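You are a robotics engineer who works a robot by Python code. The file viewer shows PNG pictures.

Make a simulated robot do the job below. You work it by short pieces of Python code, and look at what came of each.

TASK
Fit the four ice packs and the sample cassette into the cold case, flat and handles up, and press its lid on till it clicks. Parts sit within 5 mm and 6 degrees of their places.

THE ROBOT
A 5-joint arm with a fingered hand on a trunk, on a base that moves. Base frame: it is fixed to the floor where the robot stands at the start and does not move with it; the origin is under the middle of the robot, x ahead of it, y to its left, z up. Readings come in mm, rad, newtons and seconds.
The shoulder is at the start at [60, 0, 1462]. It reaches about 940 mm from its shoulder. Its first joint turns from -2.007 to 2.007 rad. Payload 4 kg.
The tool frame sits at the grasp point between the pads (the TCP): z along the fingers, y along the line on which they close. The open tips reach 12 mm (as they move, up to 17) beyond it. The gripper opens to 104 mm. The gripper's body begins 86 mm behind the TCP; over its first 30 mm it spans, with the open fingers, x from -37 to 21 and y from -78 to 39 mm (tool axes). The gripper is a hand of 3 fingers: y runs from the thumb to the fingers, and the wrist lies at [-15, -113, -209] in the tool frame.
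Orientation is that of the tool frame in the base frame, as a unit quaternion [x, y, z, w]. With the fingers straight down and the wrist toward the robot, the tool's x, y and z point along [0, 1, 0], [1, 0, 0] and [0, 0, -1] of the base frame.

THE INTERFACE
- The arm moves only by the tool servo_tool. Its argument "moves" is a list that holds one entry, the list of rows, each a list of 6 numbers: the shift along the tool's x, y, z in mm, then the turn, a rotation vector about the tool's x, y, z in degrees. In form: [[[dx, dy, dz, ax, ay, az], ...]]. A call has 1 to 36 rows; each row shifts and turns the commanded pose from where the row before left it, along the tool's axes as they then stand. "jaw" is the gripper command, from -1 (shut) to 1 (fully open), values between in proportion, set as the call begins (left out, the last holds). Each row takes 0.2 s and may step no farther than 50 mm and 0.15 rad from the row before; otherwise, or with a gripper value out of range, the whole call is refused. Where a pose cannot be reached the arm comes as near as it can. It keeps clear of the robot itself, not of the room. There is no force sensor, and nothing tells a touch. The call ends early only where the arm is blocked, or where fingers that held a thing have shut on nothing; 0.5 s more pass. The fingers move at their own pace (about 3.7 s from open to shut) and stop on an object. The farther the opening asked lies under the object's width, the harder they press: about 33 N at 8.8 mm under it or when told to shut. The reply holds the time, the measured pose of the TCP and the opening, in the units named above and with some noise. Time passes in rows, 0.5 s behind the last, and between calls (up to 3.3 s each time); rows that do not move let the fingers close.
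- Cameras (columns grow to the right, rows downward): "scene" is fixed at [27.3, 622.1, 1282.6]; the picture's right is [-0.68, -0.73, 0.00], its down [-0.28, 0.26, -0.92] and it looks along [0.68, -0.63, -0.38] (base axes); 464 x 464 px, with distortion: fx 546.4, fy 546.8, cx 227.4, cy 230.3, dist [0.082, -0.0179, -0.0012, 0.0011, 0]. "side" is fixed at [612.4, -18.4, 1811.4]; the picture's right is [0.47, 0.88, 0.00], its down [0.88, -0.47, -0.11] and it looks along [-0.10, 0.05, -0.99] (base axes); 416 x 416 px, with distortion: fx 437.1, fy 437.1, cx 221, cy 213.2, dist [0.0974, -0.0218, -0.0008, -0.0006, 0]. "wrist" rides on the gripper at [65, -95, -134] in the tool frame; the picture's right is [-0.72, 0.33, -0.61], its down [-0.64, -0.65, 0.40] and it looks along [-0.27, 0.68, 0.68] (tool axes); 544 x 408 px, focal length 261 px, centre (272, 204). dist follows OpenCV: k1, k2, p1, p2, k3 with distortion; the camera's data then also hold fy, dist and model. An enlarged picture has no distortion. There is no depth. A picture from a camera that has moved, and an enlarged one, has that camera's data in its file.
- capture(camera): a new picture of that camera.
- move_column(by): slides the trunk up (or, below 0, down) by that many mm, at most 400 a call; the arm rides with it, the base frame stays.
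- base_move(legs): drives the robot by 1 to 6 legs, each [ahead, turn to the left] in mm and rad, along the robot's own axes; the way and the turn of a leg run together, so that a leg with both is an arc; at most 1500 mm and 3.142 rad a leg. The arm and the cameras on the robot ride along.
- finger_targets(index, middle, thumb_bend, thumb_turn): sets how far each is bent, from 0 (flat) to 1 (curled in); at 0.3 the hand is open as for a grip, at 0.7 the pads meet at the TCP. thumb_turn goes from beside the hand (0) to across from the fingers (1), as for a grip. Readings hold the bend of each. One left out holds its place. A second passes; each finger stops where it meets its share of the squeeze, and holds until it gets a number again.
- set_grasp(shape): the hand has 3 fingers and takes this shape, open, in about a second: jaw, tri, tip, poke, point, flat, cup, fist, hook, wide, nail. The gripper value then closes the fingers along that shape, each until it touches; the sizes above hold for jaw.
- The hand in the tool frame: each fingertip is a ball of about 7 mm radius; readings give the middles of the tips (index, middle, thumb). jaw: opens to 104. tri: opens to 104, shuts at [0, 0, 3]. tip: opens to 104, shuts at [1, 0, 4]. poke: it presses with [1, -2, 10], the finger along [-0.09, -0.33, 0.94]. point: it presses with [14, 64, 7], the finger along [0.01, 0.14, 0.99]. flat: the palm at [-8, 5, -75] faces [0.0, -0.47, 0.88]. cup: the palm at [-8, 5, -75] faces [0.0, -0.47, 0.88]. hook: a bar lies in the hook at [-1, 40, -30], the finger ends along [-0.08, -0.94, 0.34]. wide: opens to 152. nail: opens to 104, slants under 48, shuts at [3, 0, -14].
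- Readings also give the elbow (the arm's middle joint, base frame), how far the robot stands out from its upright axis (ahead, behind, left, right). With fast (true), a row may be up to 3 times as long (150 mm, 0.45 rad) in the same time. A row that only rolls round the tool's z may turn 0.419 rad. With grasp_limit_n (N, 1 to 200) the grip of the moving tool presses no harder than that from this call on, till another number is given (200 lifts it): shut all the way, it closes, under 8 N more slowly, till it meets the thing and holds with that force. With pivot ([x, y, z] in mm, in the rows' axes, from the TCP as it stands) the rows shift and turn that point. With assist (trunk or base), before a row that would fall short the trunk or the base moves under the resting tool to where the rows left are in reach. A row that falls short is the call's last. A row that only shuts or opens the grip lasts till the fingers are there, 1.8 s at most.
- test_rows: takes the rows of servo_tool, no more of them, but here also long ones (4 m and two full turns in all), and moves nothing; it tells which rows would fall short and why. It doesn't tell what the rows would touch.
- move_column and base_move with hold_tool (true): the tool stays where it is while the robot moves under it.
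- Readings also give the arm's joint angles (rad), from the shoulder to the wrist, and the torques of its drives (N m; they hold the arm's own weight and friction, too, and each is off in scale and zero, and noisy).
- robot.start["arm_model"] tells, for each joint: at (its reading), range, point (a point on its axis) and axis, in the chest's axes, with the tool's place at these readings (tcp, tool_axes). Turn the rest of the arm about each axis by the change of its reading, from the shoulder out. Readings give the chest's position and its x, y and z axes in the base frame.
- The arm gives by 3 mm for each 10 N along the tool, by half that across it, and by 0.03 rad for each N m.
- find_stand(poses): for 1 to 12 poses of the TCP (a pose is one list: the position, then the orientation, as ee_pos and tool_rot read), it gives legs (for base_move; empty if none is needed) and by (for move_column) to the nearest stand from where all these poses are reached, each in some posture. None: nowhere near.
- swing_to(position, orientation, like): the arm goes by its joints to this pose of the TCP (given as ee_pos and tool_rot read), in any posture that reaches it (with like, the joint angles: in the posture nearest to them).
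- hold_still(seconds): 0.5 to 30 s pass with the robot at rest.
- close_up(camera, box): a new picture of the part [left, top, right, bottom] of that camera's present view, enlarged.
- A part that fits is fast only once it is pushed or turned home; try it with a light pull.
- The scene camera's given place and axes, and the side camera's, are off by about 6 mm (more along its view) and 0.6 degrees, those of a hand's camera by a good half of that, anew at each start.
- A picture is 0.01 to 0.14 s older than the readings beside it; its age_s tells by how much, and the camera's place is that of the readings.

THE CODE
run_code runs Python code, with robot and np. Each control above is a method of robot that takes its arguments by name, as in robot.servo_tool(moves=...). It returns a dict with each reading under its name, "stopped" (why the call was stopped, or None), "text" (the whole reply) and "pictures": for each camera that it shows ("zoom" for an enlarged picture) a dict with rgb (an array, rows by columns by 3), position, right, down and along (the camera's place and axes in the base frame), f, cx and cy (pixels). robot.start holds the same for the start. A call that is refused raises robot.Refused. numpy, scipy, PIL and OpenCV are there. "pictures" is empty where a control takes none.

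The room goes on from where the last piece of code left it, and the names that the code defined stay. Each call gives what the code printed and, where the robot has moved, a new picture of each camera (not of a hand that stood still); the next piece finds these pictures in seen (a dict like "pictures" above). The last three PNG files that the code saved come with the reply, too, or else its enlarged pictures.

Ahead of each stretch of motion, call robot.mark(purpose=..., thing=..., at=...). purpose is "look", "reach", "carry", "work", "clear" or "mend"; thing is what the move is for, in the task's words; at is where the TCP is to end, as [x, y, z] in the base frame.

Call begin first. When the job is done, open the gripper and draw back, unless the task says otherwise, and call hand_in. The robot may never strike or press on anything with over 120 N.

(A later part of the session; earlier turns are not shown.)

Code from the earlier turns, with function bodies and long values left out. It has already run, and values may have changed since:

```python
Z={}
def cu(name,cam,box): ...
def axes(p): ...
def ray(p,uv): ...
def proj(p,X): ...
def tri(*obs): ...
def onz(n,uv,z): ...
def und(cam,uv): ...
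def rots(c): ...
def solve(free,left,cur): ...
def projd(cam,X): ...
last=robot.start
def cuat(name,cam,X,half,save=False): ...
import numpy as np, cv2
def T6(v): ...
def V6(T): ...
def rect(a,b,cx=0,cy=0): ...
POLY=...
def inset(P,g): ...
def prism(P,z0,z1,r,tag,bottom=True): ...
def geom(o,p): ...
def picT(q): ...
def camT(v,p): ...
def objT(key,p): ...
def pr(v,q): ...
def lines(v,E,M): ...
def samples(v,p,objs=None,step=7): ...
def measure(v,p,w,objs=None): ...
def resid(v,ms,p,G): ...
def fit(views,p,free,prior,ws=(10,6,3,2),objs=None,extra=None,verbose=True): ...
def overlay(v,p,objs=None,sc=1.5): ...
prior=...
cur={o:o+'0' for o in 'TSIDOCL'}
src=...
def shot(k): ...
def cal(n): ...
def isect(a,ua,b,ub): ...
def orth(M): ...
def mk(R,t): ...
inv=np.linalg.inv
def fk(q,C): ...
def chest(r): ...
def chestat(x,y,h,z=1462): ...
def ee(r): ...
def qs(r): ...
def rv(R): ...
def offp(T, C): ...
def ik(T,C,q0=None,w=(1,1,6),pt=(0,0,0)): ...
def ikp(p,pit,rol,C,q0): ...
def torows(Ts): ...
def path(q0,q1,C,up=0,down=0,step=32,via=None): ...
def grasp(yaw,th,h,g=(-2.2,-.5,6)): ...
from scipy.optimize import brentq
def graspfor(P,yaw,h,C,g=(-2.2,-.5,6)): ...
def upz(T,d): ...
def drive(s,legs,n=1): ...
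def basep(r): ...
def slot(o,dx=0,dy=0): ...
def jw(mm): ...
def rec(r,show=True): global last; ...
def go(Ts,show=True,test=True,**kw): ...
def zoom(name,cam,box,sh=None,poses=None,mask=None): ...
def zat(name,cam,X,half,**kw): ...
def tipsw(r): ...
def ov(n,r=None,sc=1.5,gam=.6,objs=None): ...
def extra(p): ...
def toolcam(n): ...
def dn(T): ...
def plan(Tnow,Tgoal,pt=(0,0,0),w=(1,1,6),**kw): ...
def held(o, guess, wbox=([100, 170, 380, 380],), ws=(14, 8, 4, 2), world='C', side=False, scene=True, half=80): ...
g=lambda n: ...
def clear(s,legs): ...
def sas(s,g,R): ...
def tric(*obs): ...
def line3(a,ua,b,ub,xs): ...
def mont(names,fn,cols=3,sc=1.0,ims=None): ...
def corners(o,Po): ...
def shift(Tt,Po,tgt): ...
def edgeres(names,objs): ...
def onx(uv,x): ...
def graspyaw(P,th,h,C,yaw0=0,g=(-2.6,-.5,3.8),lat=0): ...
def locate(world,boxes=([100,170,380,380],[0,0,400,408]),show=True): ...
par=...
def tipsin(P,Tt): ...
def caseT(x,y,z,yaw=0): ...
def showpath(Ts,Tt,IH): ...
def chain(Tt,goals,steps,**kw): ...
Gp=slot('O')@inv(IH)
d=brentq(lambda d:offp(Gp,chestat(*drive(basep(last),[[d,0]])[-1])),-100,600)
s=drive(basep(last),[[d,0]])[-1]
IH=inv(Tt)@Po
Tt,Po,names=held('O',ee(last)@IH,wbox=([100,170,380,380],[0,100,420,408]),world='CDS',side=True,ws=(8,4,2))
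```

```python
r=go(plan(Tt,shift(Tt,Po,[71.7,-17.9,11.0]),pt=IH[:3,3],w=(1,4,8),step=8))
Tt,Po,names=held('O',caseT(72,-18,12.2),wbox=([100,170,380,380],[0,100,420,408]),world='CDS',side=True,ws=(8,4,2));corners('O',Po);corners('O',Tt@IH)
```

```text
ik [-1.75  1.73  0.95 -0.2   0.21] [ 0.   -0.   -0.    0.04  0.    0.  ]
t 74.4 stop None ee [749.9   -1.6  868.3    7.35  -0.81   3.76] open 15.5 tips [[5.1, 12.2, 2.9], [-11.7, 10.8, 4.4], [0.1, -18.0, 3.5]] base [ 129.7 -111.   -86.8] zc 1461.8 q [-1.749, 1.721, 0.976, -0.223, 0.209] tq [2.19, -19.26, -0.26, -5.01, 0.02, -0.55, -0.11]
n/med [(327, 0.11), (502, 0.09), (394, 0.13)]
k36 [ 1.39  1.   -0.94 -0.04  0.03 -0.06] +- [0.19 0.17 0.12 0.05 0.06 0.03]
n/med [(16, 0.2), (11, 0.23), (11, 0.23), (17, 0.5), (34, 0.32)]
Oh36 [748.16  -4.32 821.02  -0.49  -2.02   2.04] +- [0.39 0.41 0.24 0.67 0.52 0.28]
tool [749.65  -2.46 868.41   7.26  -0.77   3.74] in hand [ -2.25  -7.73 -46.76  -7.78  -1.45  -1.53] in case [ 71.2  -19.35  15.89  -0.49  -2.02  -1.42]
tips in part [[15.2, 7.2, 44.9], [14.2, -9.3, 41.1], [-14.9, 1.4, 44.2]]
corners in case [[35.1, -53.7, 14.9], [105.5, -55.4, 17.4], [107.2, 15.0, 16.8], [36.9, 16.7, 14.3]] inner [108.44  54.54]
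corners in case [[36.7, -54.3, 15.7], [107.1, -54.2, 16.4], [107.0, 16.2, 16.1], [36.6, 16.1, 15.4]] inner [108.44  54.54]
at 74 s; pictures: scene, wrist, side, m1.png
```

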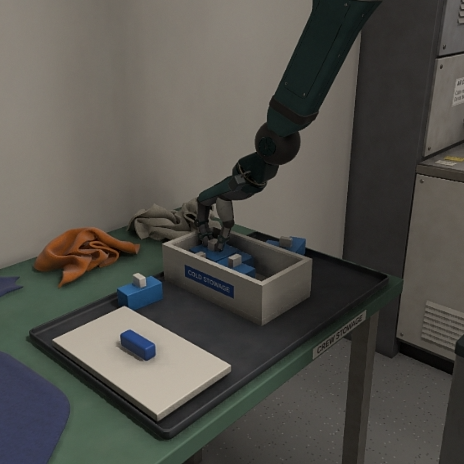

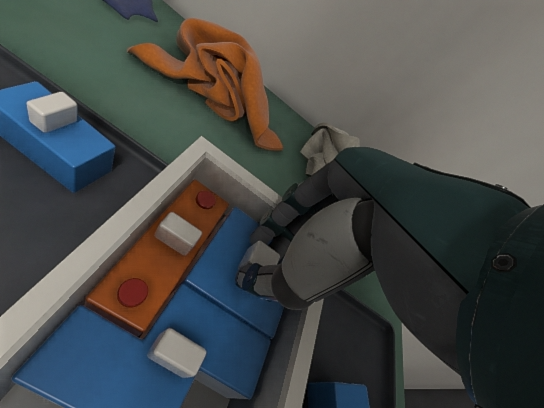

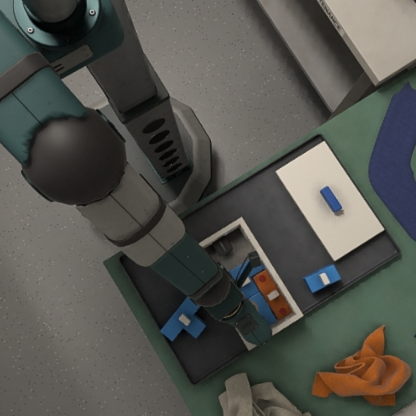

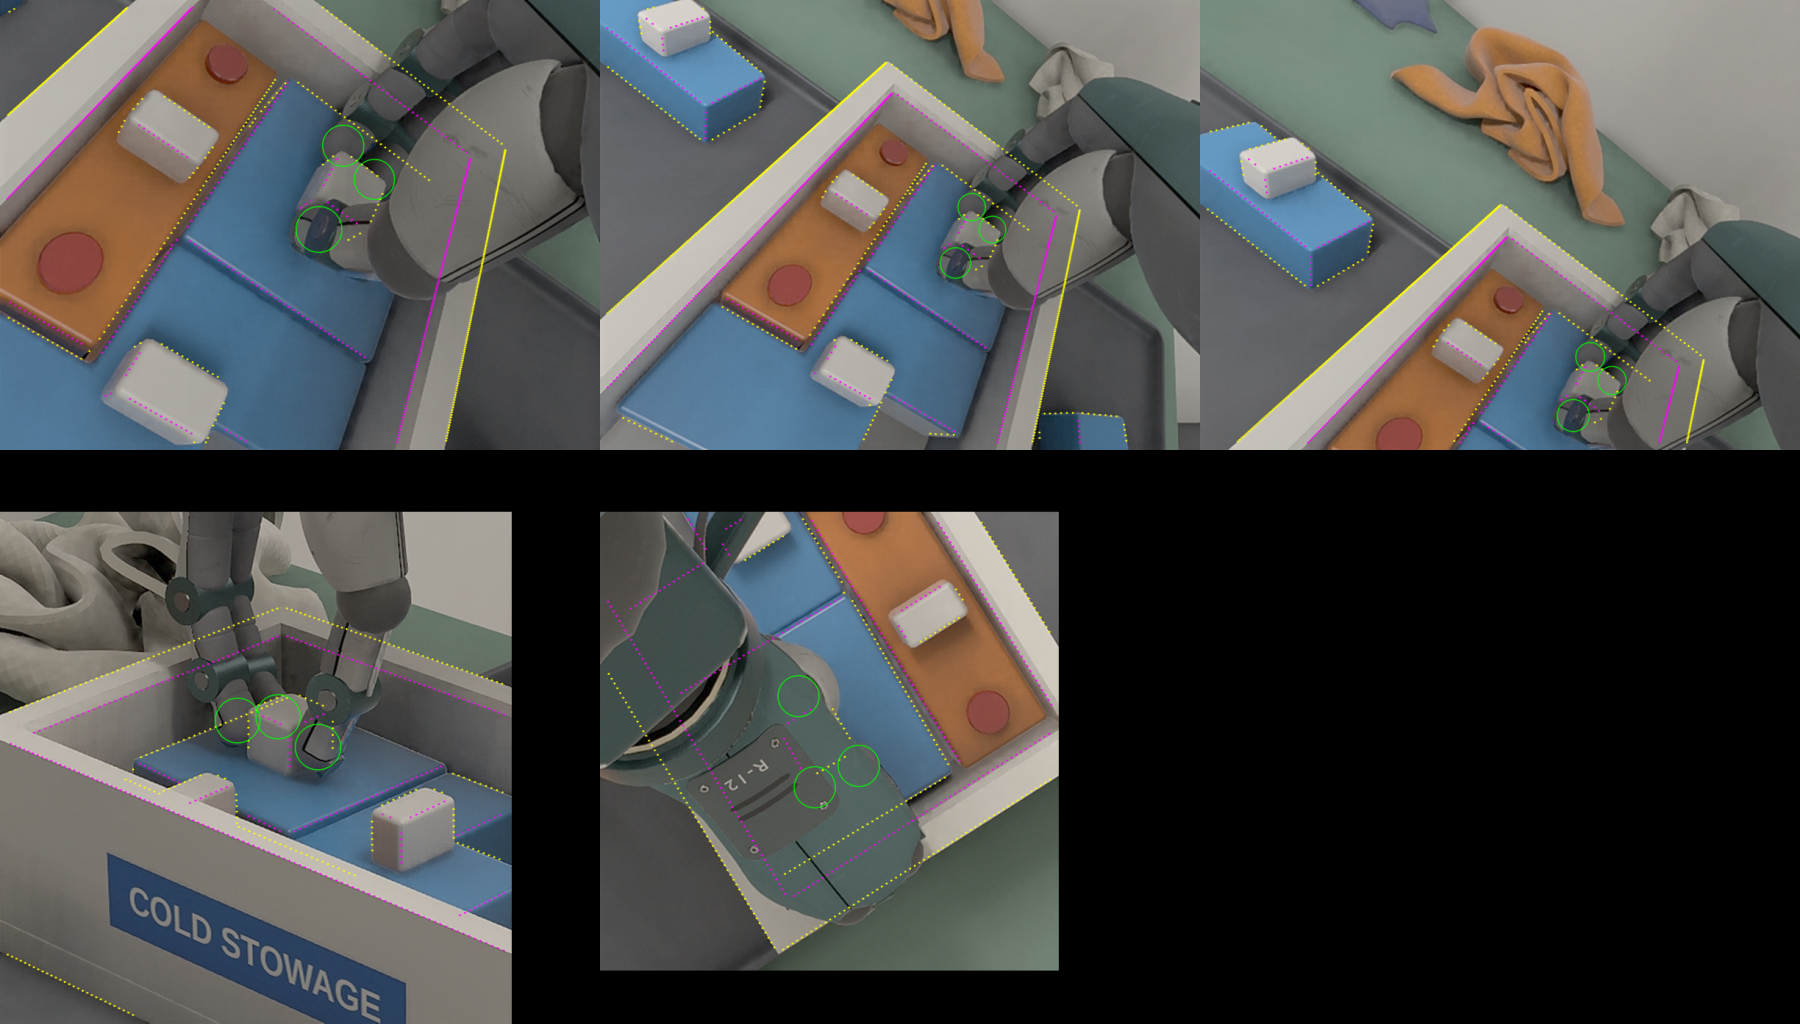

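```python
zat('cA','scene',(760,0,880),45);zat('cB','scene',(600,10,850),100);zat('sB','side',(700,30,870),110);zoom('wB','wrist',[0,240,300,408],'k36')
p2=fit([Z[n] for n in ['cA','cB','sB','c36']],par,['C0'],prior,ws=(4,2),objs='C');print(par['C0'])
p2=fit([Z[n] for n in names+['cB','sB','wB']],par,['Sin'],prior,ws=(6,3,2),objs='S');corners('S',objT('Sin',p2))
mont(None,'m1.png',2,ims=[ov('cA',last,1.7),ov('wB',last,1.7)])
```

```text
n/med [(143, 0.31), (229, 0.05), (153, 0.37), (157, 0.08)]
C0 [676.41  10.8    3.5 ] +- [0.05 0.04 0.03]
[675.92  10.71   3.45]
n/med [(25, 0.09), (35, 0.12), (22, 0.26), (14, 0.47), (25, 0.17), (21, 0.75), (48, 0.14)]
Sin [ 675.66   10.87 -177.6 ] +- [0.05 0.07 0.09]
corners in case [[-0.0, 53.4, 12.2], [-34.5, 54.0, 12.2], [-35.8, -16.4, 12.2], [0.2, -17.1, 12.2], [-0.5, -53.0, 12.2], [34.0, -53.6, 12.2], [35.3, 16.8, 12.2], [-0.7, 17.4, 12.2]] inner [108.44  54.54]
at 74 s; pictures: m1.png
```

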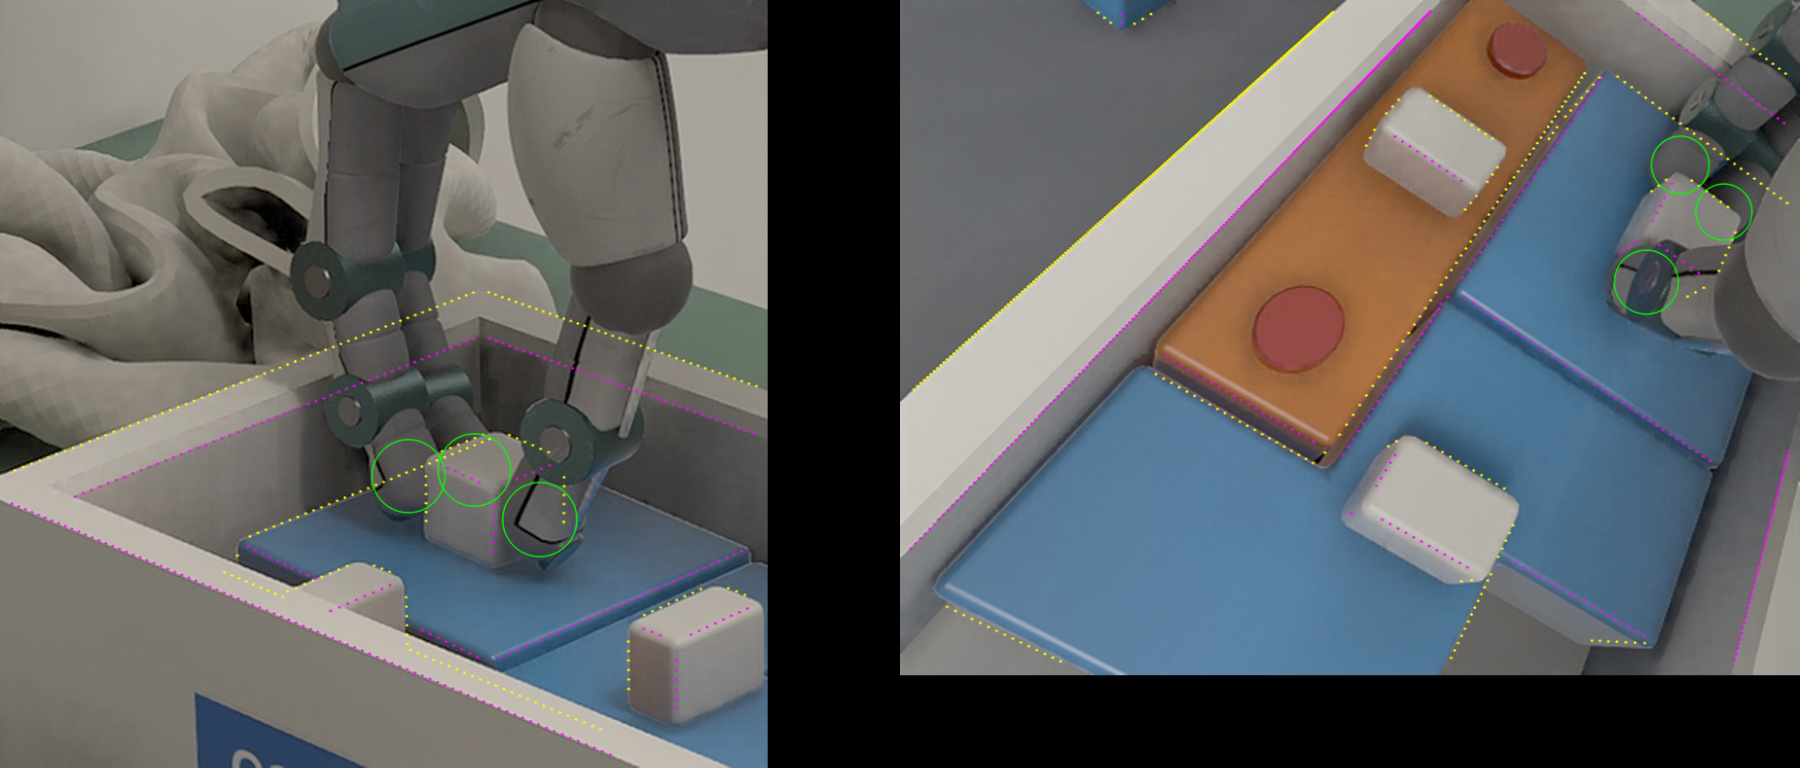

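```python
robot.mark(purpose='clear',thing='square ice pack',at=upz(ee(last),50)[:3,3].round().tolist())
r=go(plan(Tt,upz(Tt,9.5),step=5))
r=rec(robot.finger_targets(thumb_bend=0.57));print(r['bend'])
zat('cA','scene',(760,0,880),45);zat('cB','scene',(600,10,850),100);zat('sB','side',(700,30,870),110)
par['C1']=par['C0'].copy();cur['C']='C1'
for n in['cA','cB','sB']:Z[n]['poses']=dict(cur)
par.update(fit([Z[n] for n in ['cA','cB','sB']],par,['C1'],prior,ws=(4,2),objs='C'))
Tt,Po,names=held('O',caseT(71.5,-18.5,12.2),wbox=([100,170,380,380],[0,100,420,408]),world='CD',side=True,ws=(8,4,2));corners('O',Po)
```

```text
ik [-1.75  1.69  1.02 -0.23  0.21] [-0.  0. -0. -0. -0. -0.]
t 75.4 stop None ee [749.7   -0.7  873.8    7.54  -0.16   3.73] open 15.7 tips [[5.1, 12.2, 2.9], [-11.7, 12.4, 4.5], [0.5, -17.1, 2.7]] base [ 131.8  -110.5   -86.82] zc 1462.3 q [-1.752, 1.696, 0.998, -0.211, 0.215] tq [0.15, -22.43, -0.32, -5.62, 0.07, -0.9, -0.1]
t 76.4 stop None ee [751.7    0.1  874.2    7.54  -0.16   3.73] open 23.8 tips [[5.2, 12.9, 4.0], [-11.7, 12.4, 4.5], [-0.9, -27.0, 2.5]] base [ 131.8  -110.5   -86.81] zc 1462.4 q [-1.752, 1.695, 0.998, -0.209, 0.215] tq [-0.22, -21.13, 0.23, -4.71, 0.06, -0.52, -0.02]
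[0.66, 0.66, 0.58, 1.0]
n/med [(139, 0.28), (236, 0.04), (148, 0.19)]
C1 [676.2   10.78   3.49] +- [0.06 0.04 0.03]
n/med [(302, 0.09), (421, 0.07), (336, 0.08)]
k37 [ 0.67  0.45 -0.45 -0.    0.08 -0.1 ] +- [0.21 0.22 0.17 0.05 0.06 0.04]
n/med [(20, 0.21), (13, 0.09), (10, 0.2), (20, 0.95), (26, 0.45)]
Oh37 [746.46  -2.64 817.15  -0.83   0.72   1.11] +- [0.42 0.39 0.24 0.64 0.54 0.39]
tool [751.03  -0.65 874.46   7.33  -0.03   3.71] in hand [ -4.72  -8.99 -56.63  -8.16   0.42  -2.67] in case [ 69.31 -17.67  12.01  -0.83   0.72  -2.38]
tips in part [[16.6, 7.4, 54.3], [16.8, -9.3, 51.5], [-23.0, -0.7, 54.4]]
corners in case [[32.7, -51.4, 13.0], [103.0, -54.3, 12.1], [105.9, 16.0, 11.1], [35.6, 19.0, 11.9]] inner [108.44  54.54]
at 76 s; pictures: scene, wrist, side, m1.png
```

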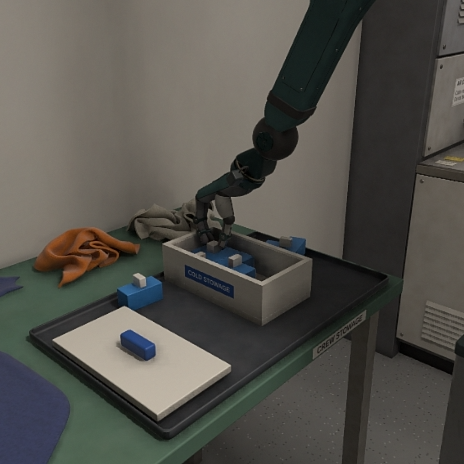

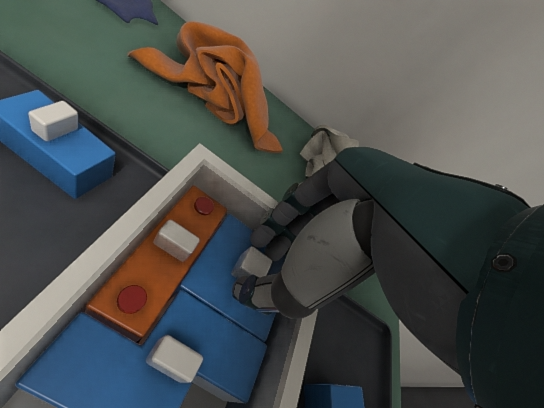

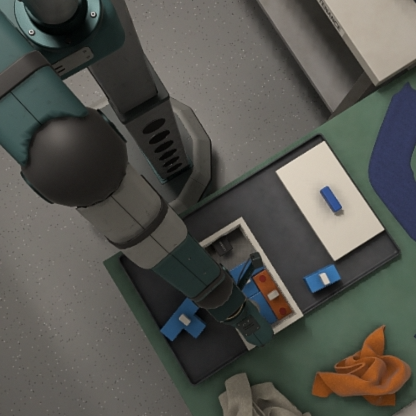

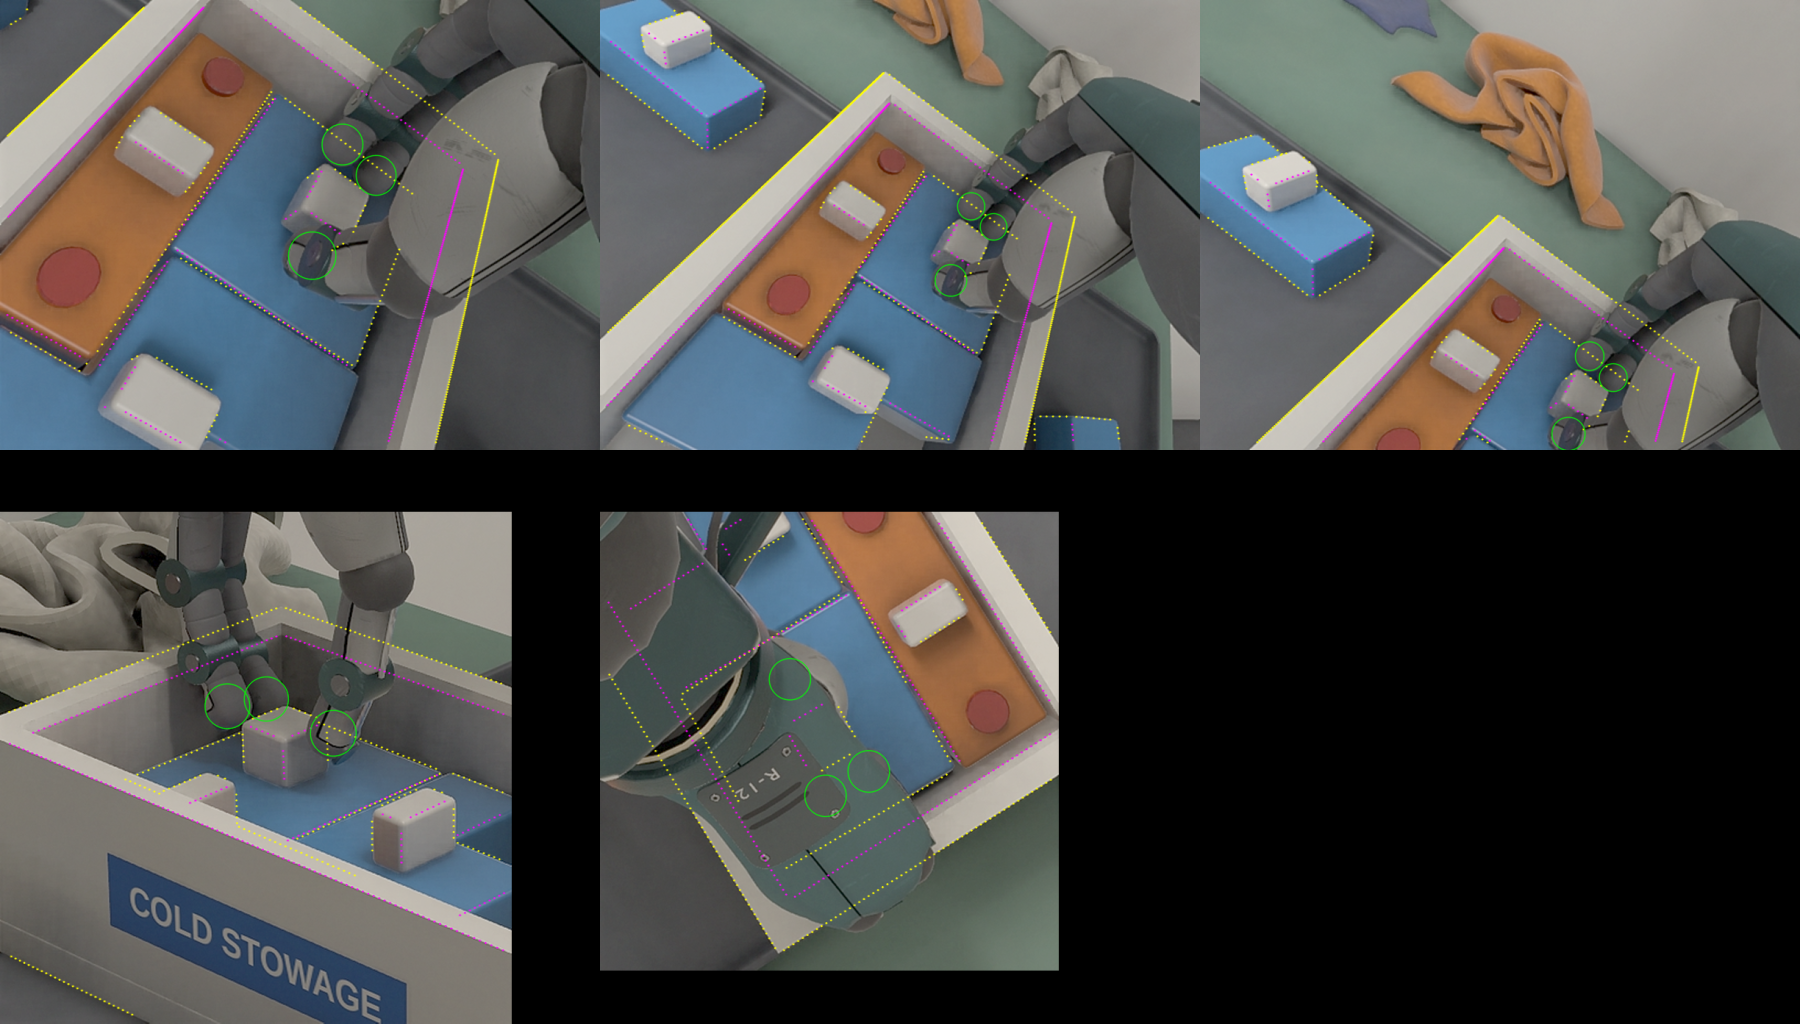

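```python
src=src.replace("return P-g*(n+np.roll(n,1,0))","gn=np.reshape(g,(-1,1))*n\n    return P-(gn+np.roll(gn,1,0))").replace("inset(np.array(POLY[o])*c,g),0,H","inset(np.array(POLY[o])*c,g+p.get(o+'v',0)),0,H")
open('fitlib.py','w').write(src);exec(src)
for o in 'ST':par[o+'v']=np.zeros(8);prior[o+'v']=(np.zeros(8),.7)
for k,vs,wd in [('k11',['w11_0','w11_1'],'CTI')]:par.update(fit([Z[n] for n in vs],par,[k],prior,ws=(5,2),objs=wd,verbose=False))
par.update(fit([Z[n] for n in ['sS','cS','w1a','w11_0','c11','s11','w14_0','c14','s14','w12_0','c12','s12']],par,['Sv','S0','Sh11','Sh14','Sh12'],prior,ws=(6,3,2),objs='S'))
par.update(fit([Z[n] for n in ['sT','cT','w1b','w8_1','w19_0','w19_1','w22_1']],par,['Tv','T0'],prior,ws=(3,2),objs='T'))
def corners(o,Po):
    P=inset(np.array(POLY[o])*par['pc'][0],par['pc'][1]+par.get(o+'v',0));print(o,'corners in case',(inv(objT(cur['C'],par))@Po@np.c_[P,np.zeros(len(P)),np.ones(len(P))].T).T[:,:3].round(1).tolist())
par['Oin']=V6(Po)[[0,1,5]];cur['O']='Oin';zoom('wB','wrist',[0,240,300,408],'k37')
for n in names+['cA','cB','sB']:Z[n]['poses']=dict(cur)
par['Sin']=par['Sin']+[-.7,0,-1.7]
par.update(fit([Z[n] for n in names+['cA','cB','sB','wB']],par,['Sin','Oin','Iin'],prior,ws=(6,3,2),objs='SOI'))
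for o in 'SOI':corners(o,objT(o+'in',par))
mont(None,'m1.png',2,ims=[ov('sB',sc=2),ov('wB',sc=1.7)])
```

```text
n/med [(104, 0.13), (111, 0.88), (98, 0.4), (75, 0.89), (93, 0.3), (66, 0.17), (73, 0.3), (86, 0.24), (38, 0.13), (79, 0.17), (103, 0.14), (62, 0.16)]
Sv [-0.14  0.13  0.13  0.02  0.11  0.04 -0.15  0.  ] +- [0.15 0.11 0.15 0.13 0.15 0.11 0.18 0.13]
S0 [ 558.07 -158.38   80.91] +- [0.14 0.11 0.11]
Sh11 [ 558.98 -162.44  901.14    2.29    0.17   63.19] +- [0.15 0.15 0.08 0.14 0.19 0.13]
Sh14 [ 675.09   10.56  883.4    -0.06    1.27 -176.44] +- [0.13 0.17 0.11 0.2  0.23 0.13]
Sh12 [ 432.84  -31.2   900.55   -0.06    1.53 -175.88] +- [0.12 0.17 0.07 0.15 0.17 0.1 ]
n/med [(120, 0.11), (50, 0.08), (55, 0.12), (39, 0.09), (55, 0.15), (71, 0.12), (95, 0.07)]
Tv [-0.03 -0.1  -0.15 -0.03  0.03  0.08 -0.02  0.05] +- [0.11 0.14 0.14 0.14 0.14 0.15 0.16 0.21]
T0 [ 686.33 -139.36  -67.06] +- [0.11 0.1  0.08]
n/med [(125, 0.32), (95, 0.14), (41, 0.31), (68, 0.45), (53, 0.65), (64, 0.79), (49, 0.51), (53, 0.85), (142, 0.23)]
Sin [ 675.42   10.69 -177.8 ] +- [0.04 0.08 0.06]
Oin [746.69  -2.28   1.49] +- [0.12 0.11 0.23]
Iin [728.7   50.67   3.67] +- [0.08 0.05 0.1 ]
S corners in case [[-0.3, 53.3, 12.2], [-34.7, 54.0, 12.2], [-36.2, -16.4, 12.2], [-0.4, -17.2, 12.2], [-1.2, -53.1, 12.2], [33.2, -53.9, 12.2], [34.8, 16.5, 12.2], [-1.1, 17.4, 12.2]]
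O corners in case [[33.1, -51.3, 12.2], [103.5, -53.7, 12.2], [106.0, 16.6, 12.2], [35.6, 19.1, 12.2]]
I corners in case [[1.7, 19.2, 12.2], [108.0, 19.6, 12.2], [107.9, 54.0, 12.2], [1.6, 53.7, 12.2]]
at 76 s; pictures: m1.png
```

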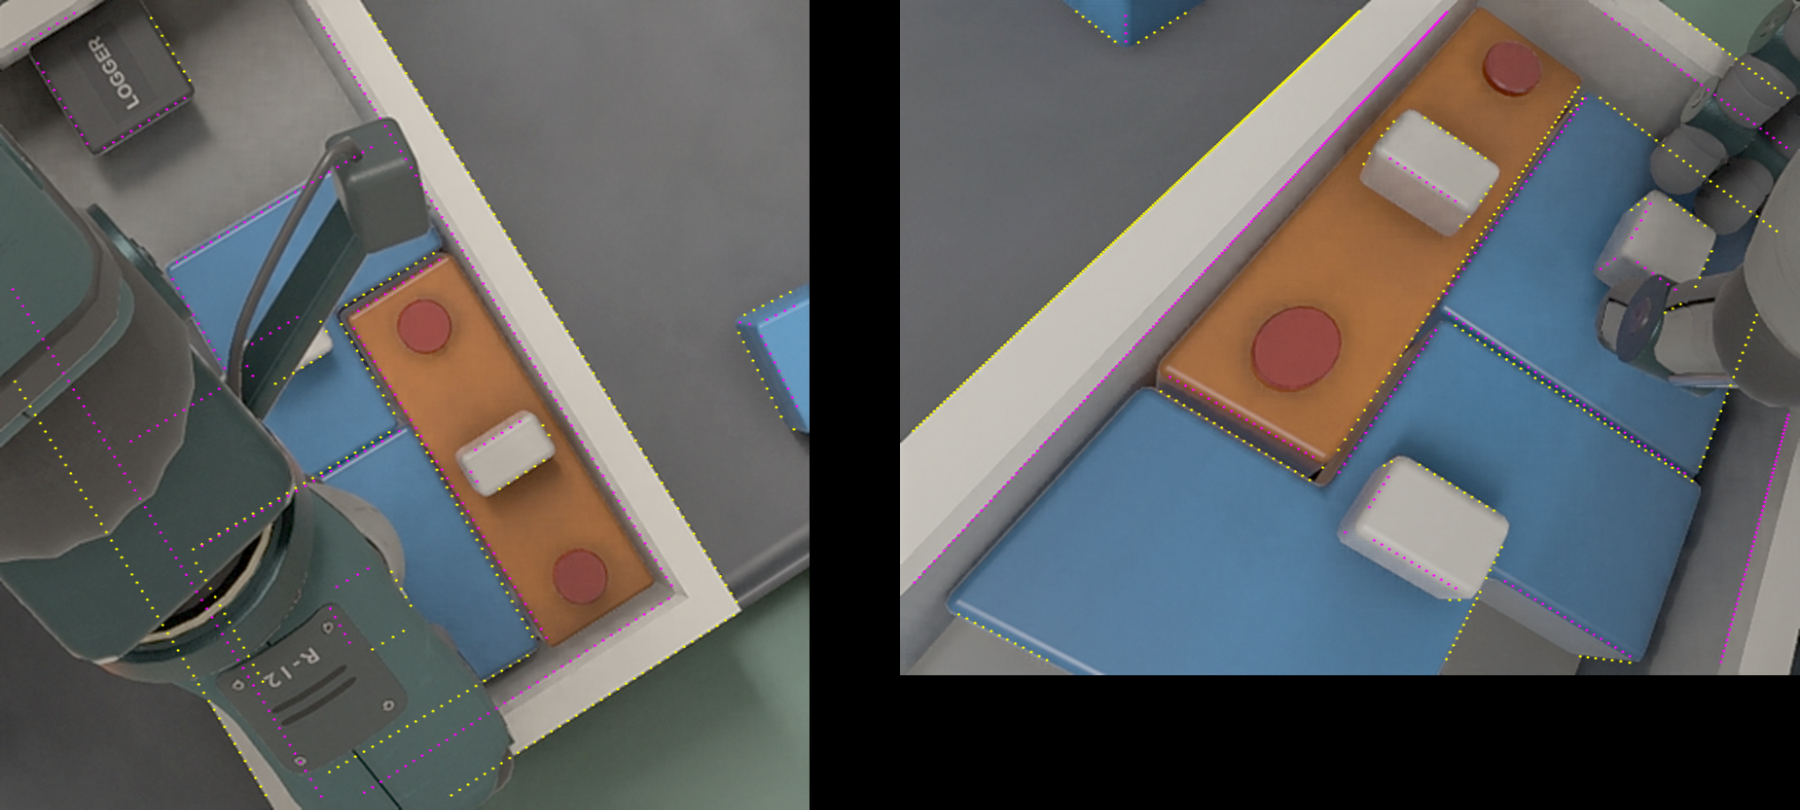

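```python
TH=np.array([-0.3,-27,2.8])
def tipgoal(p,Tt,tip):
    T=Tt.copy();T[:3,3]=caseT(*p)[:3,3]-Tt[:3,:3]@tip;return T
gs=[tipgoal(p,Tt,TH) for p in [(-20,-6,57.5),(-11,-6,57.5)]]
Ts=chain(Tt,gs,[dict(up=28,down=36,step=18),dict(step=3)],pt=TH,w=(4,4,1));showpath(Ts,Tt,mk(np.eye(3),TH))
robot.mark(purpose='mend',thing='S-shaped ice pack',at=gs[1][:3,3].round().tolist())
```

```text
ik [-1.79  1.63  1.28 -0.42  0.22] [ 0.   -0.   -0.    0.18  0.05  1.99]
ik [-1.79  1.64  1.24 -0.39  0.22] [ 0.   -0.   -0.    0.16  0.04  1.82]
[[47.0, -16.0, 66.5], [46.8, -16.0, 72.3], [40.4, -15.0, 82.8], [26.0, -12.9, 87.6], [10.7, -10.6, 87.8], [-4.2, -8.4, 84.4], [-16.4, -6.6, 75.4], [-19.9, -6.0, 63.3], [-20.0, -6.0, 57.5], [-18.3, -6.0, 57.5], [-15.5, -6.0, 57.5], [-12.7, -6.0, 57.5], [-11.0, -6.0, 57.5]]
at 76 s; pictures: none, as the robot has not moved
```

```python
r=go(Ts)
def survey(objs='SOI',extra_views=()):
    zat('cA','scene',(740,10,870),70);zat('cB','scene',(610,10,850),100);zat('sB','side',(720,15,870),100);zat('sA','side',(620,10,870),100)
    par.update(fit([Z[n] for n in ['cA','cB','sB','sA']],par,[cur['C']],prior,ws=(8,4,2),objs='C'))
    T,nm=locate('C',boxes=([100,170,380,380],[0,0,420,408]),show=False)
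    par.update(fit([Z[n] for n in nm+['cA','cB','sB','sA']],par,[o+'in' for o in objs],prior,ws=(10,6,3,2),objs=objs))
    for o in objs:corners(o,objT(o+'in',par))
    mont(None,'m1.png',2,ims=[ov('sB'),ov('cA'),ov(nm[0],last),ov(nm[1],last)]);return T
par['Sin']=V6(caseT(1.5,0,12.2,180))[[0,1,5]];par['Oin']=V6(caseT(72,-18,12.2))[[0,1,5]]
Tt=survey();print(tipsin(objT('C1',par),Tt))
```

```text
t 79.3 stop None ee [690.9    6.7  865.3    7.47  -0.04   5.6 ] open 25.8 tips [[4.8, 11.8, 3.9], [-11.1, 11.7, 3.7], [-1.0, -27.5, 2.6]] base [ 131.5  -110.4   -86.81] zc 1462.4 q [-1.787, 1.635, 1.244, -0.398, 0.216] tq [0.76, -20.59, 0.01, -4.5, 0.12, -0.99, -0.06]
n/med [(183, 0.12), (227, 0.06), (223, 0.08), (142, 0.07)]
C1 [676.31  10.69   3.49] +- [0.04 0.03 0.03]
n/med [(131, 0.07), (169, 0.09)]
k38 [ 0.29  0.09 -0.14  0.05  0.04 -0.01] +- [0.3  0.26 0.21 0.07 0.08 0.07]
tool [690.53   6.14 864.71   7.43  -0.13   5.7 ]
n/med [(71, 0.17), (34, 0.1), (46, 0.43), (32, 0.21), (78, 0.5), (37, 0.35)]
Sin [ 675.31   10.5  -177.46] +- [0.11 0.11 0.21]
Oin [746.85  -2.36   1.48] +- [0.13 0.14 0.31]
Iin [728.72  50.53   3.6 ] +- [0.14 0.09 0.19]
S corners in case [[-0.9, 53.2, 12.2], [-35.2, 53.7, 12.2], [-36.3, -16.7, 12.2], [-0.5, -17.2, 12.2], [-1.1, -53.2, 12.2], [33.3, -53.8, 12.2], [34.4, 16.7, 12.2], [-1.5, 17.3, 12.2]]
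O corners in case [[33.2, -51.3, 12.2], [103.6, -53.7, 12.2], [106.0, 16.6, 12.2], [35.7, 19.1, 12.2]]
I corners in case [[1.6, 19.2, 12.2], [107.9, 19.4, 12.2], [107.9, 53.9, 12.2], [1.5, 53.7, 12.2]]
[[ 25.51   0.3   56.35]
 [ 26.03 -15.49  54.49]
 [-13.53  -7.13  56.8 ]]
at 79 s; pictures: scene, wrist, side, m1.png
```

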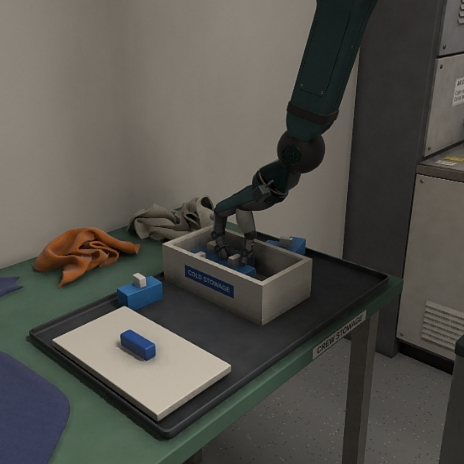

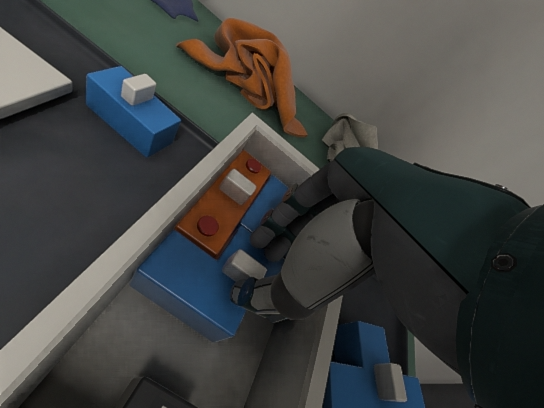

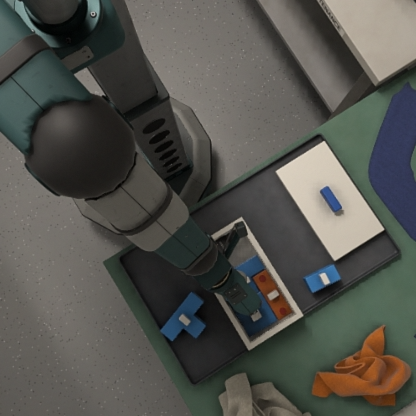

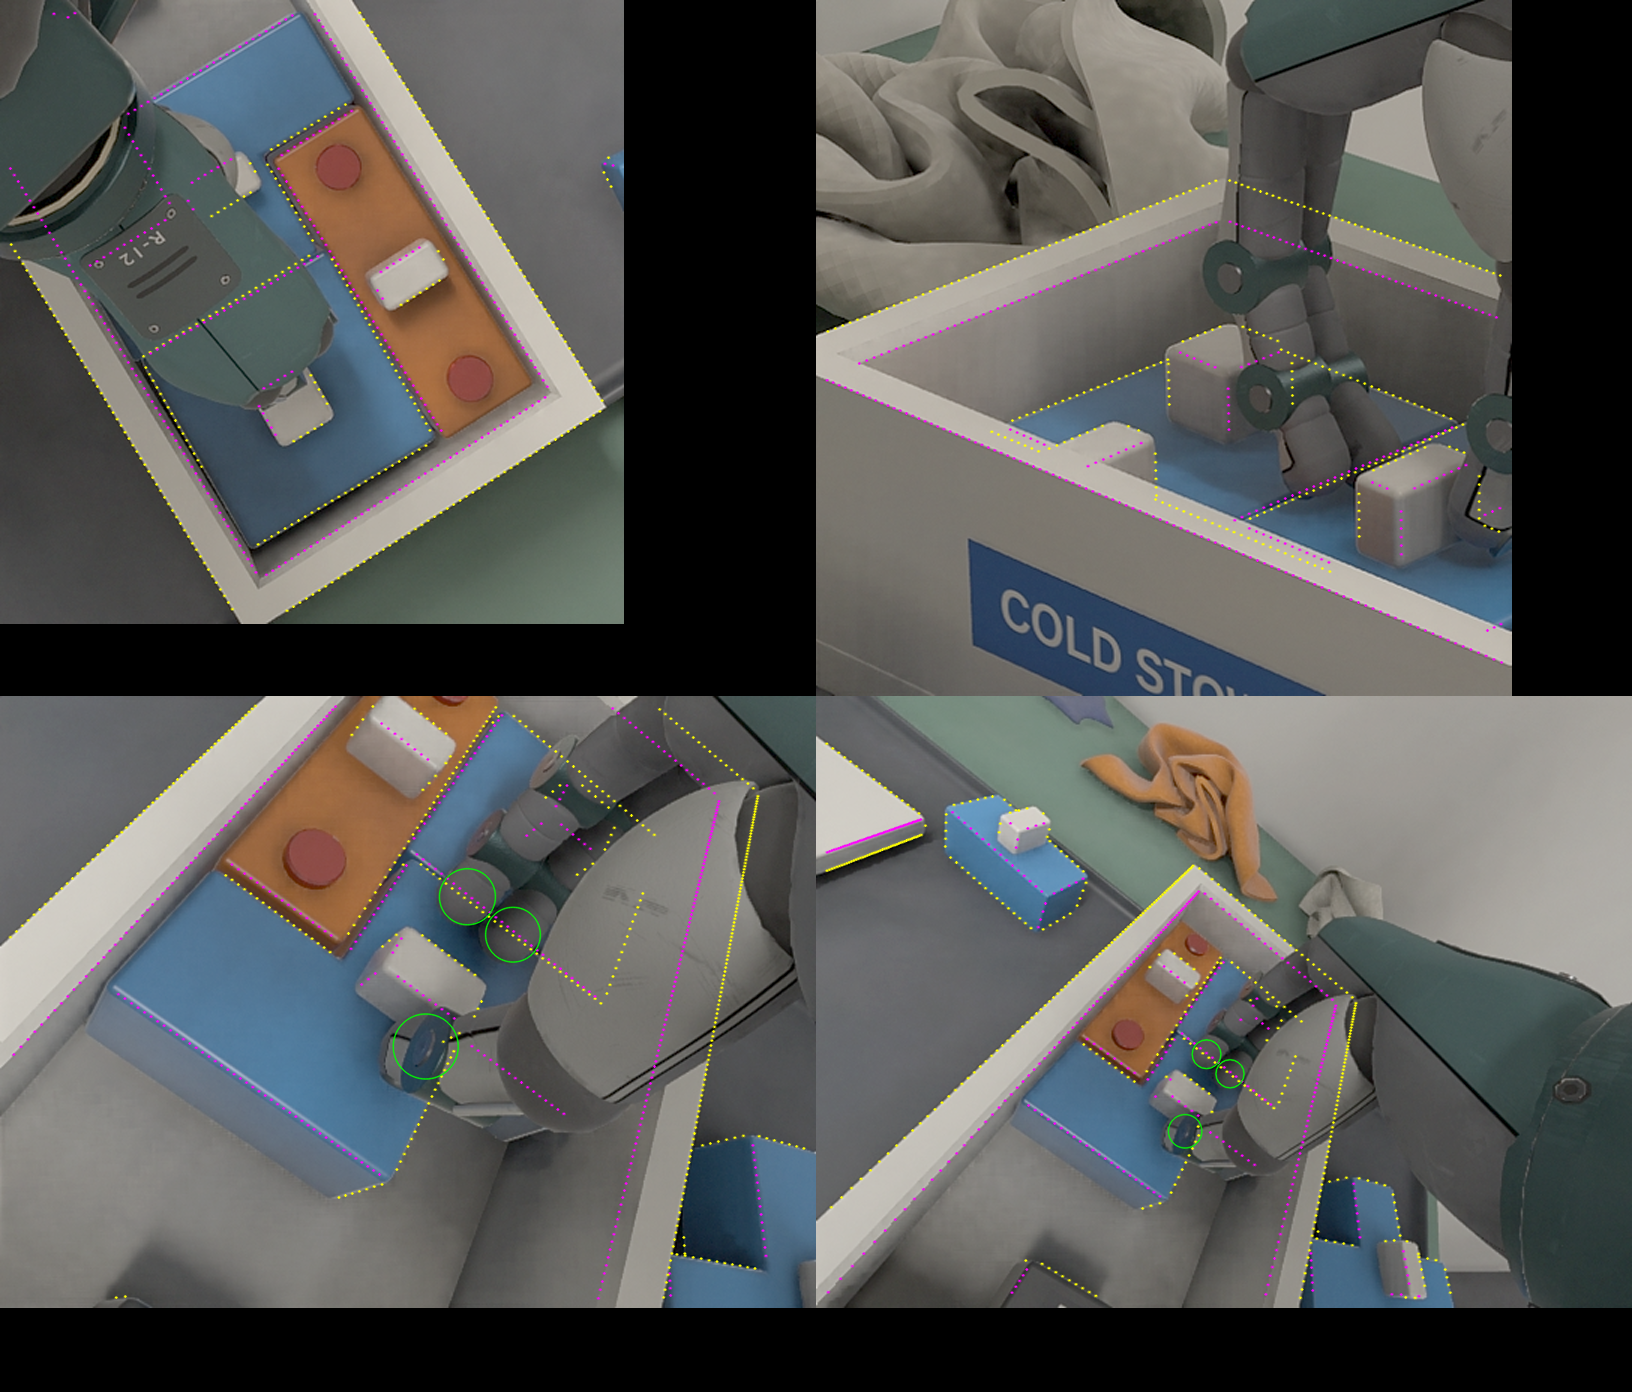

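```python
def casemove(Tt,d):
    T=Tt.copy();T[:3,3]+=objT(cur['C'],par)[:3,:3]@np.array(d,float);return T
r=go(plan(Tt,casemove(Tt,[5,0,.3]),pt=TH,w=(4,4,1),step=2.5))
par['Sin']=V6(caseT(1.5,0,12.2,180))[[0,1,5]];par['Oin']=V6(caseT(72,-18,12.2))[[0,1,5]]
Tt=survey();print(tipsin(objT('C1',par),Tt))
```

```text
ik [-1.79  1.64  1.22 -0.38  0.22] [-0.    0.   -0.   -0.01 -0.   -0.09]
t 80.4 stop None ee [696.     7.2  864.7    7.47  -0.04   5.6 ] open 26.6 tips [[4.8, 11.8, 3.9], [-11.1, 11.7, 3.7], [0.1, -29.0, 4.0]] base [ 131.4  -110.5   -86.81] zc 1462.3 q [-1.785, 1.642, 1.222, -0.38, 0.215] tq [0.34, -21.99, 0.18, -5.38, 0.07, -1.37, 0.01]
n/med [(182, 0.07), (230, 0.08), (221, 0.08), (142, 0.07)]
C1 [676.52  10.77   3.49] +- [0.04 0.03 0.03]
n/med [(140, 0.1), (175, 0.08)]
k39 [ 0.1   0.21 -0.29 -0.06 -0.03 -0.09] +- [0.3  0.3  0.28 0.07 0.08 0.07]
tool [696.74   6.66 865.12   7.34  -0.07   5.69]
n/med [(70, 0.17), (35, 0.27), (33, 0.25), (30, 0.27), (49, 0.29), (31, 0.43)]
Sin [ 679.31   11.05 -177.19] +- [0.13 0.11 0.23]
Oin [750.83  -2.55   3.58] +- [0.23 0.13 0.44]
Iin [729.49  50.66   3.43] +- [0.14 0.08 0.18]
S corners in case [[2.7, 53.4, 12.2], [-31.6, 53.8, 12.2], [-32.5, -16.6, 12.2], [3.4, -17.0, 12.2], [2.9, -53.0, 12.2], [37.3, -53.4, 12.2], [38.2, 17.1, 12.2], [2.3, 17.5, 12.2]]
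O corners in case [[38.2, -53.1, 12.2], [108.6, -53.0, 12.2], [108.5, 17.4, 12.2], [38.1, 17.3, 12.2]]
I corners in case [[2.1, 19.4, 12.2], [108.4, 19.3, 12.2], [108.5, 53.8, 12.2], [2.1, 53.9, 12.2]]
[[ 31.52   0.37  56.75]
 [ 32.03 -15.41  54.92]
 [ -9.07  -5.84  56.  ]]
at 80 s; pictures: scene, wrist, side, m1.png
```

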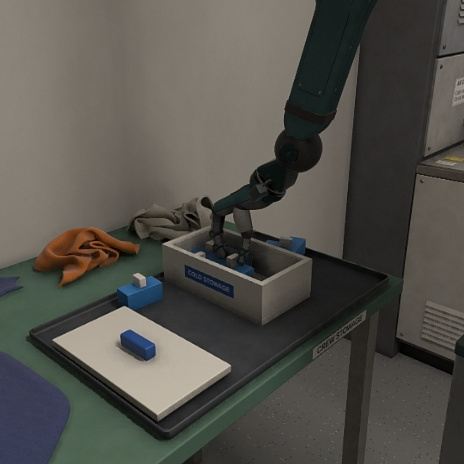

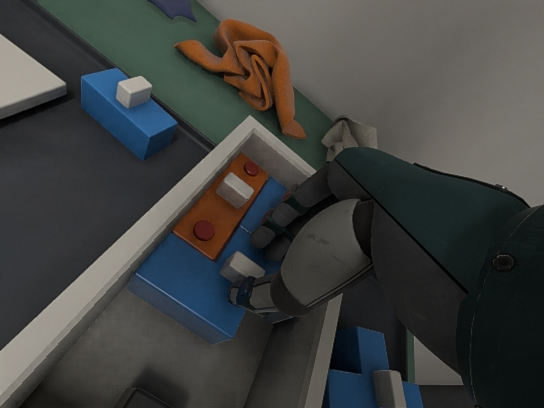

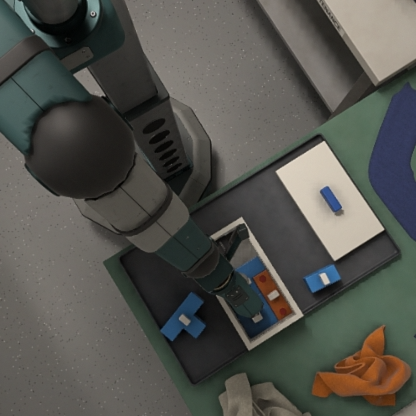

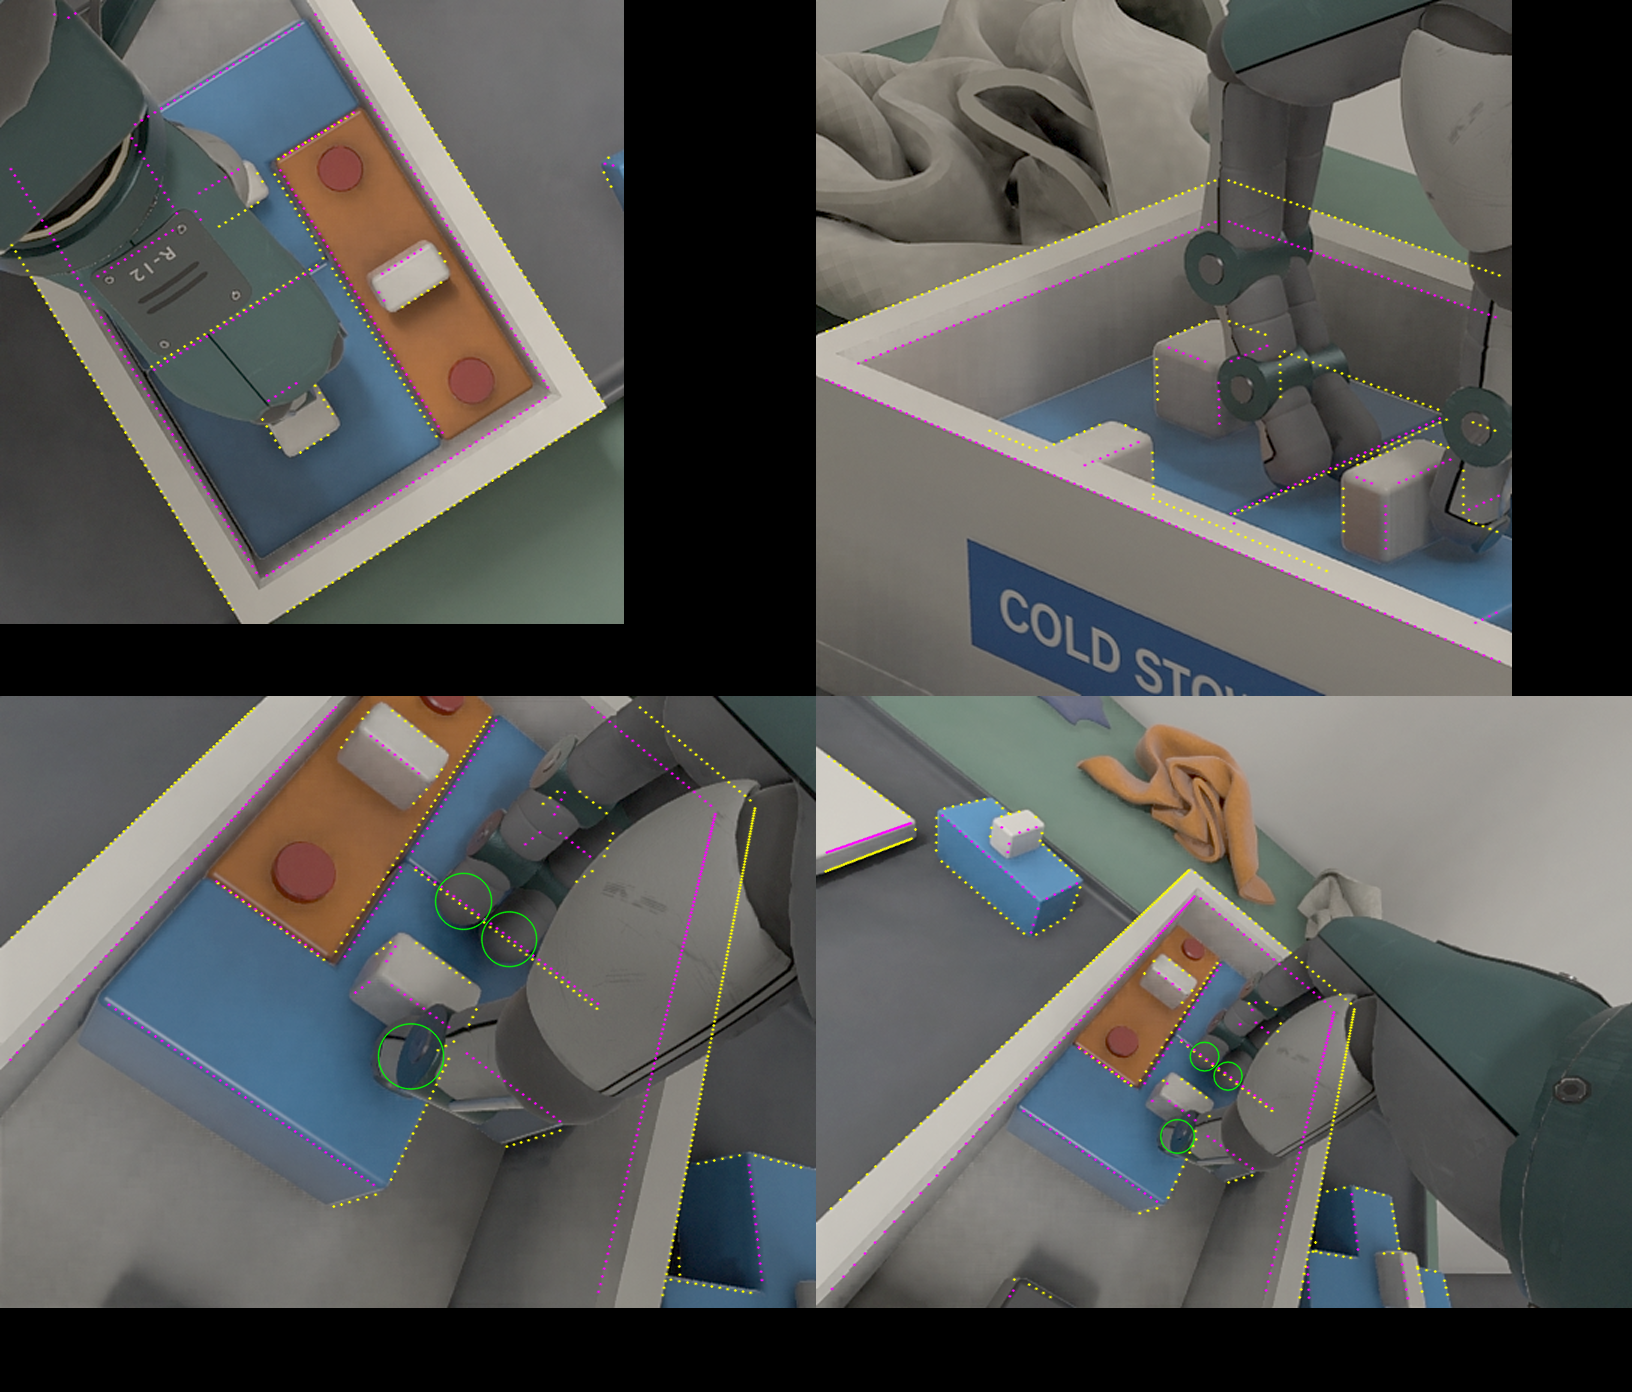

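```python
robot.mark(purpose='clear',thing='S-shaped ice pack',at=upz(Tt,70)[:3,3].round().tolist())
r=go(chain(Tt,[casemove(Tt,[-5,0,3]),casemove(Tt,[-7,0,70])],[dict(step=6),dict(step=24)],w=(4,4,1)))
PD=objT('D0',par);G=PD@T6([0,.9,0,0,0,0])@grasp(-6,2,45.4,(-2.6,-.5,3.2))
xb=brentq(lambda x:offp(G,chestat(x,-575,5)),300,1300);ST=(xb,-575,5);legs=sas(basep(last),ST,385);print(ST,legs,clear(basep(last),legs),ik(G,chestat(*ST,z=1300)))
robot.mark(purpose='reach',thing='small ice pack',at=G[:3,3].round().tolist())
assert clear(basep(last),legs)['leg']>350
r=rec(robot.base_move(legs=legs))
```

```text
ik [-1.79  1.63  1.26 -0.4   0.22] [ 0.   -0.   -0.    0.01  0.    0.09]
ik [-1.79  1.42  1.48 -0.42  0.22] [ 0.   -0.   -0.    0.01  0.    0.13]
t 82.0 stop None ee [689.9    8.   935.     7.62  -0.21   5.59] open 23.3 tips [[4.8, 11.8, 3.9], [-11.1, 11.7, 3.7], [-2.0, -25.7, 3.4]] base [ 131.6  -110.4   -86.81] zc 1462.4 q [-1.787, 1.424, 1.473, -0.417, 0.216] tq [-0.04, -19.82, 0.18, -3.56, 0.1, -0.54, -0.05]
(635.4902434480106, -575, 5) [[109.62434242751158, 0.0], [616.9381295807128, 1.6024367002096438], [80.14090550502958, 0.0]] {'leg': np.float64(356.0), 'backleg': np.float64(548.0), 'wall': np.float64(503.0), 'rack': np.float64(467.0), 'bench': np.float64(568.0)} (array([-1.39,  1.52,  0.81,  0.16,  0.06]), array([ 0., -0., -0.,  0.,  0.,  0.]))
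t 88.3 stop None ee [508.6  -24.2  933.9    7.57  -0.17  95.97] open 23.3 tips [[4.8, 11.8, 3.9], [-11.1, 11.7, 3.7], [-2.0, -25.7, 3.4]] base [ 629.6  -582.5     3.44] zc 1462.9 q [-1.787, 1.424, 1.473, -0.415, 0.216] tq [0.4, -20.56, -0.07, -3.4, 0.05, -0.62, -0.05]
at 88 s; pictures: scene, wrist, side
```

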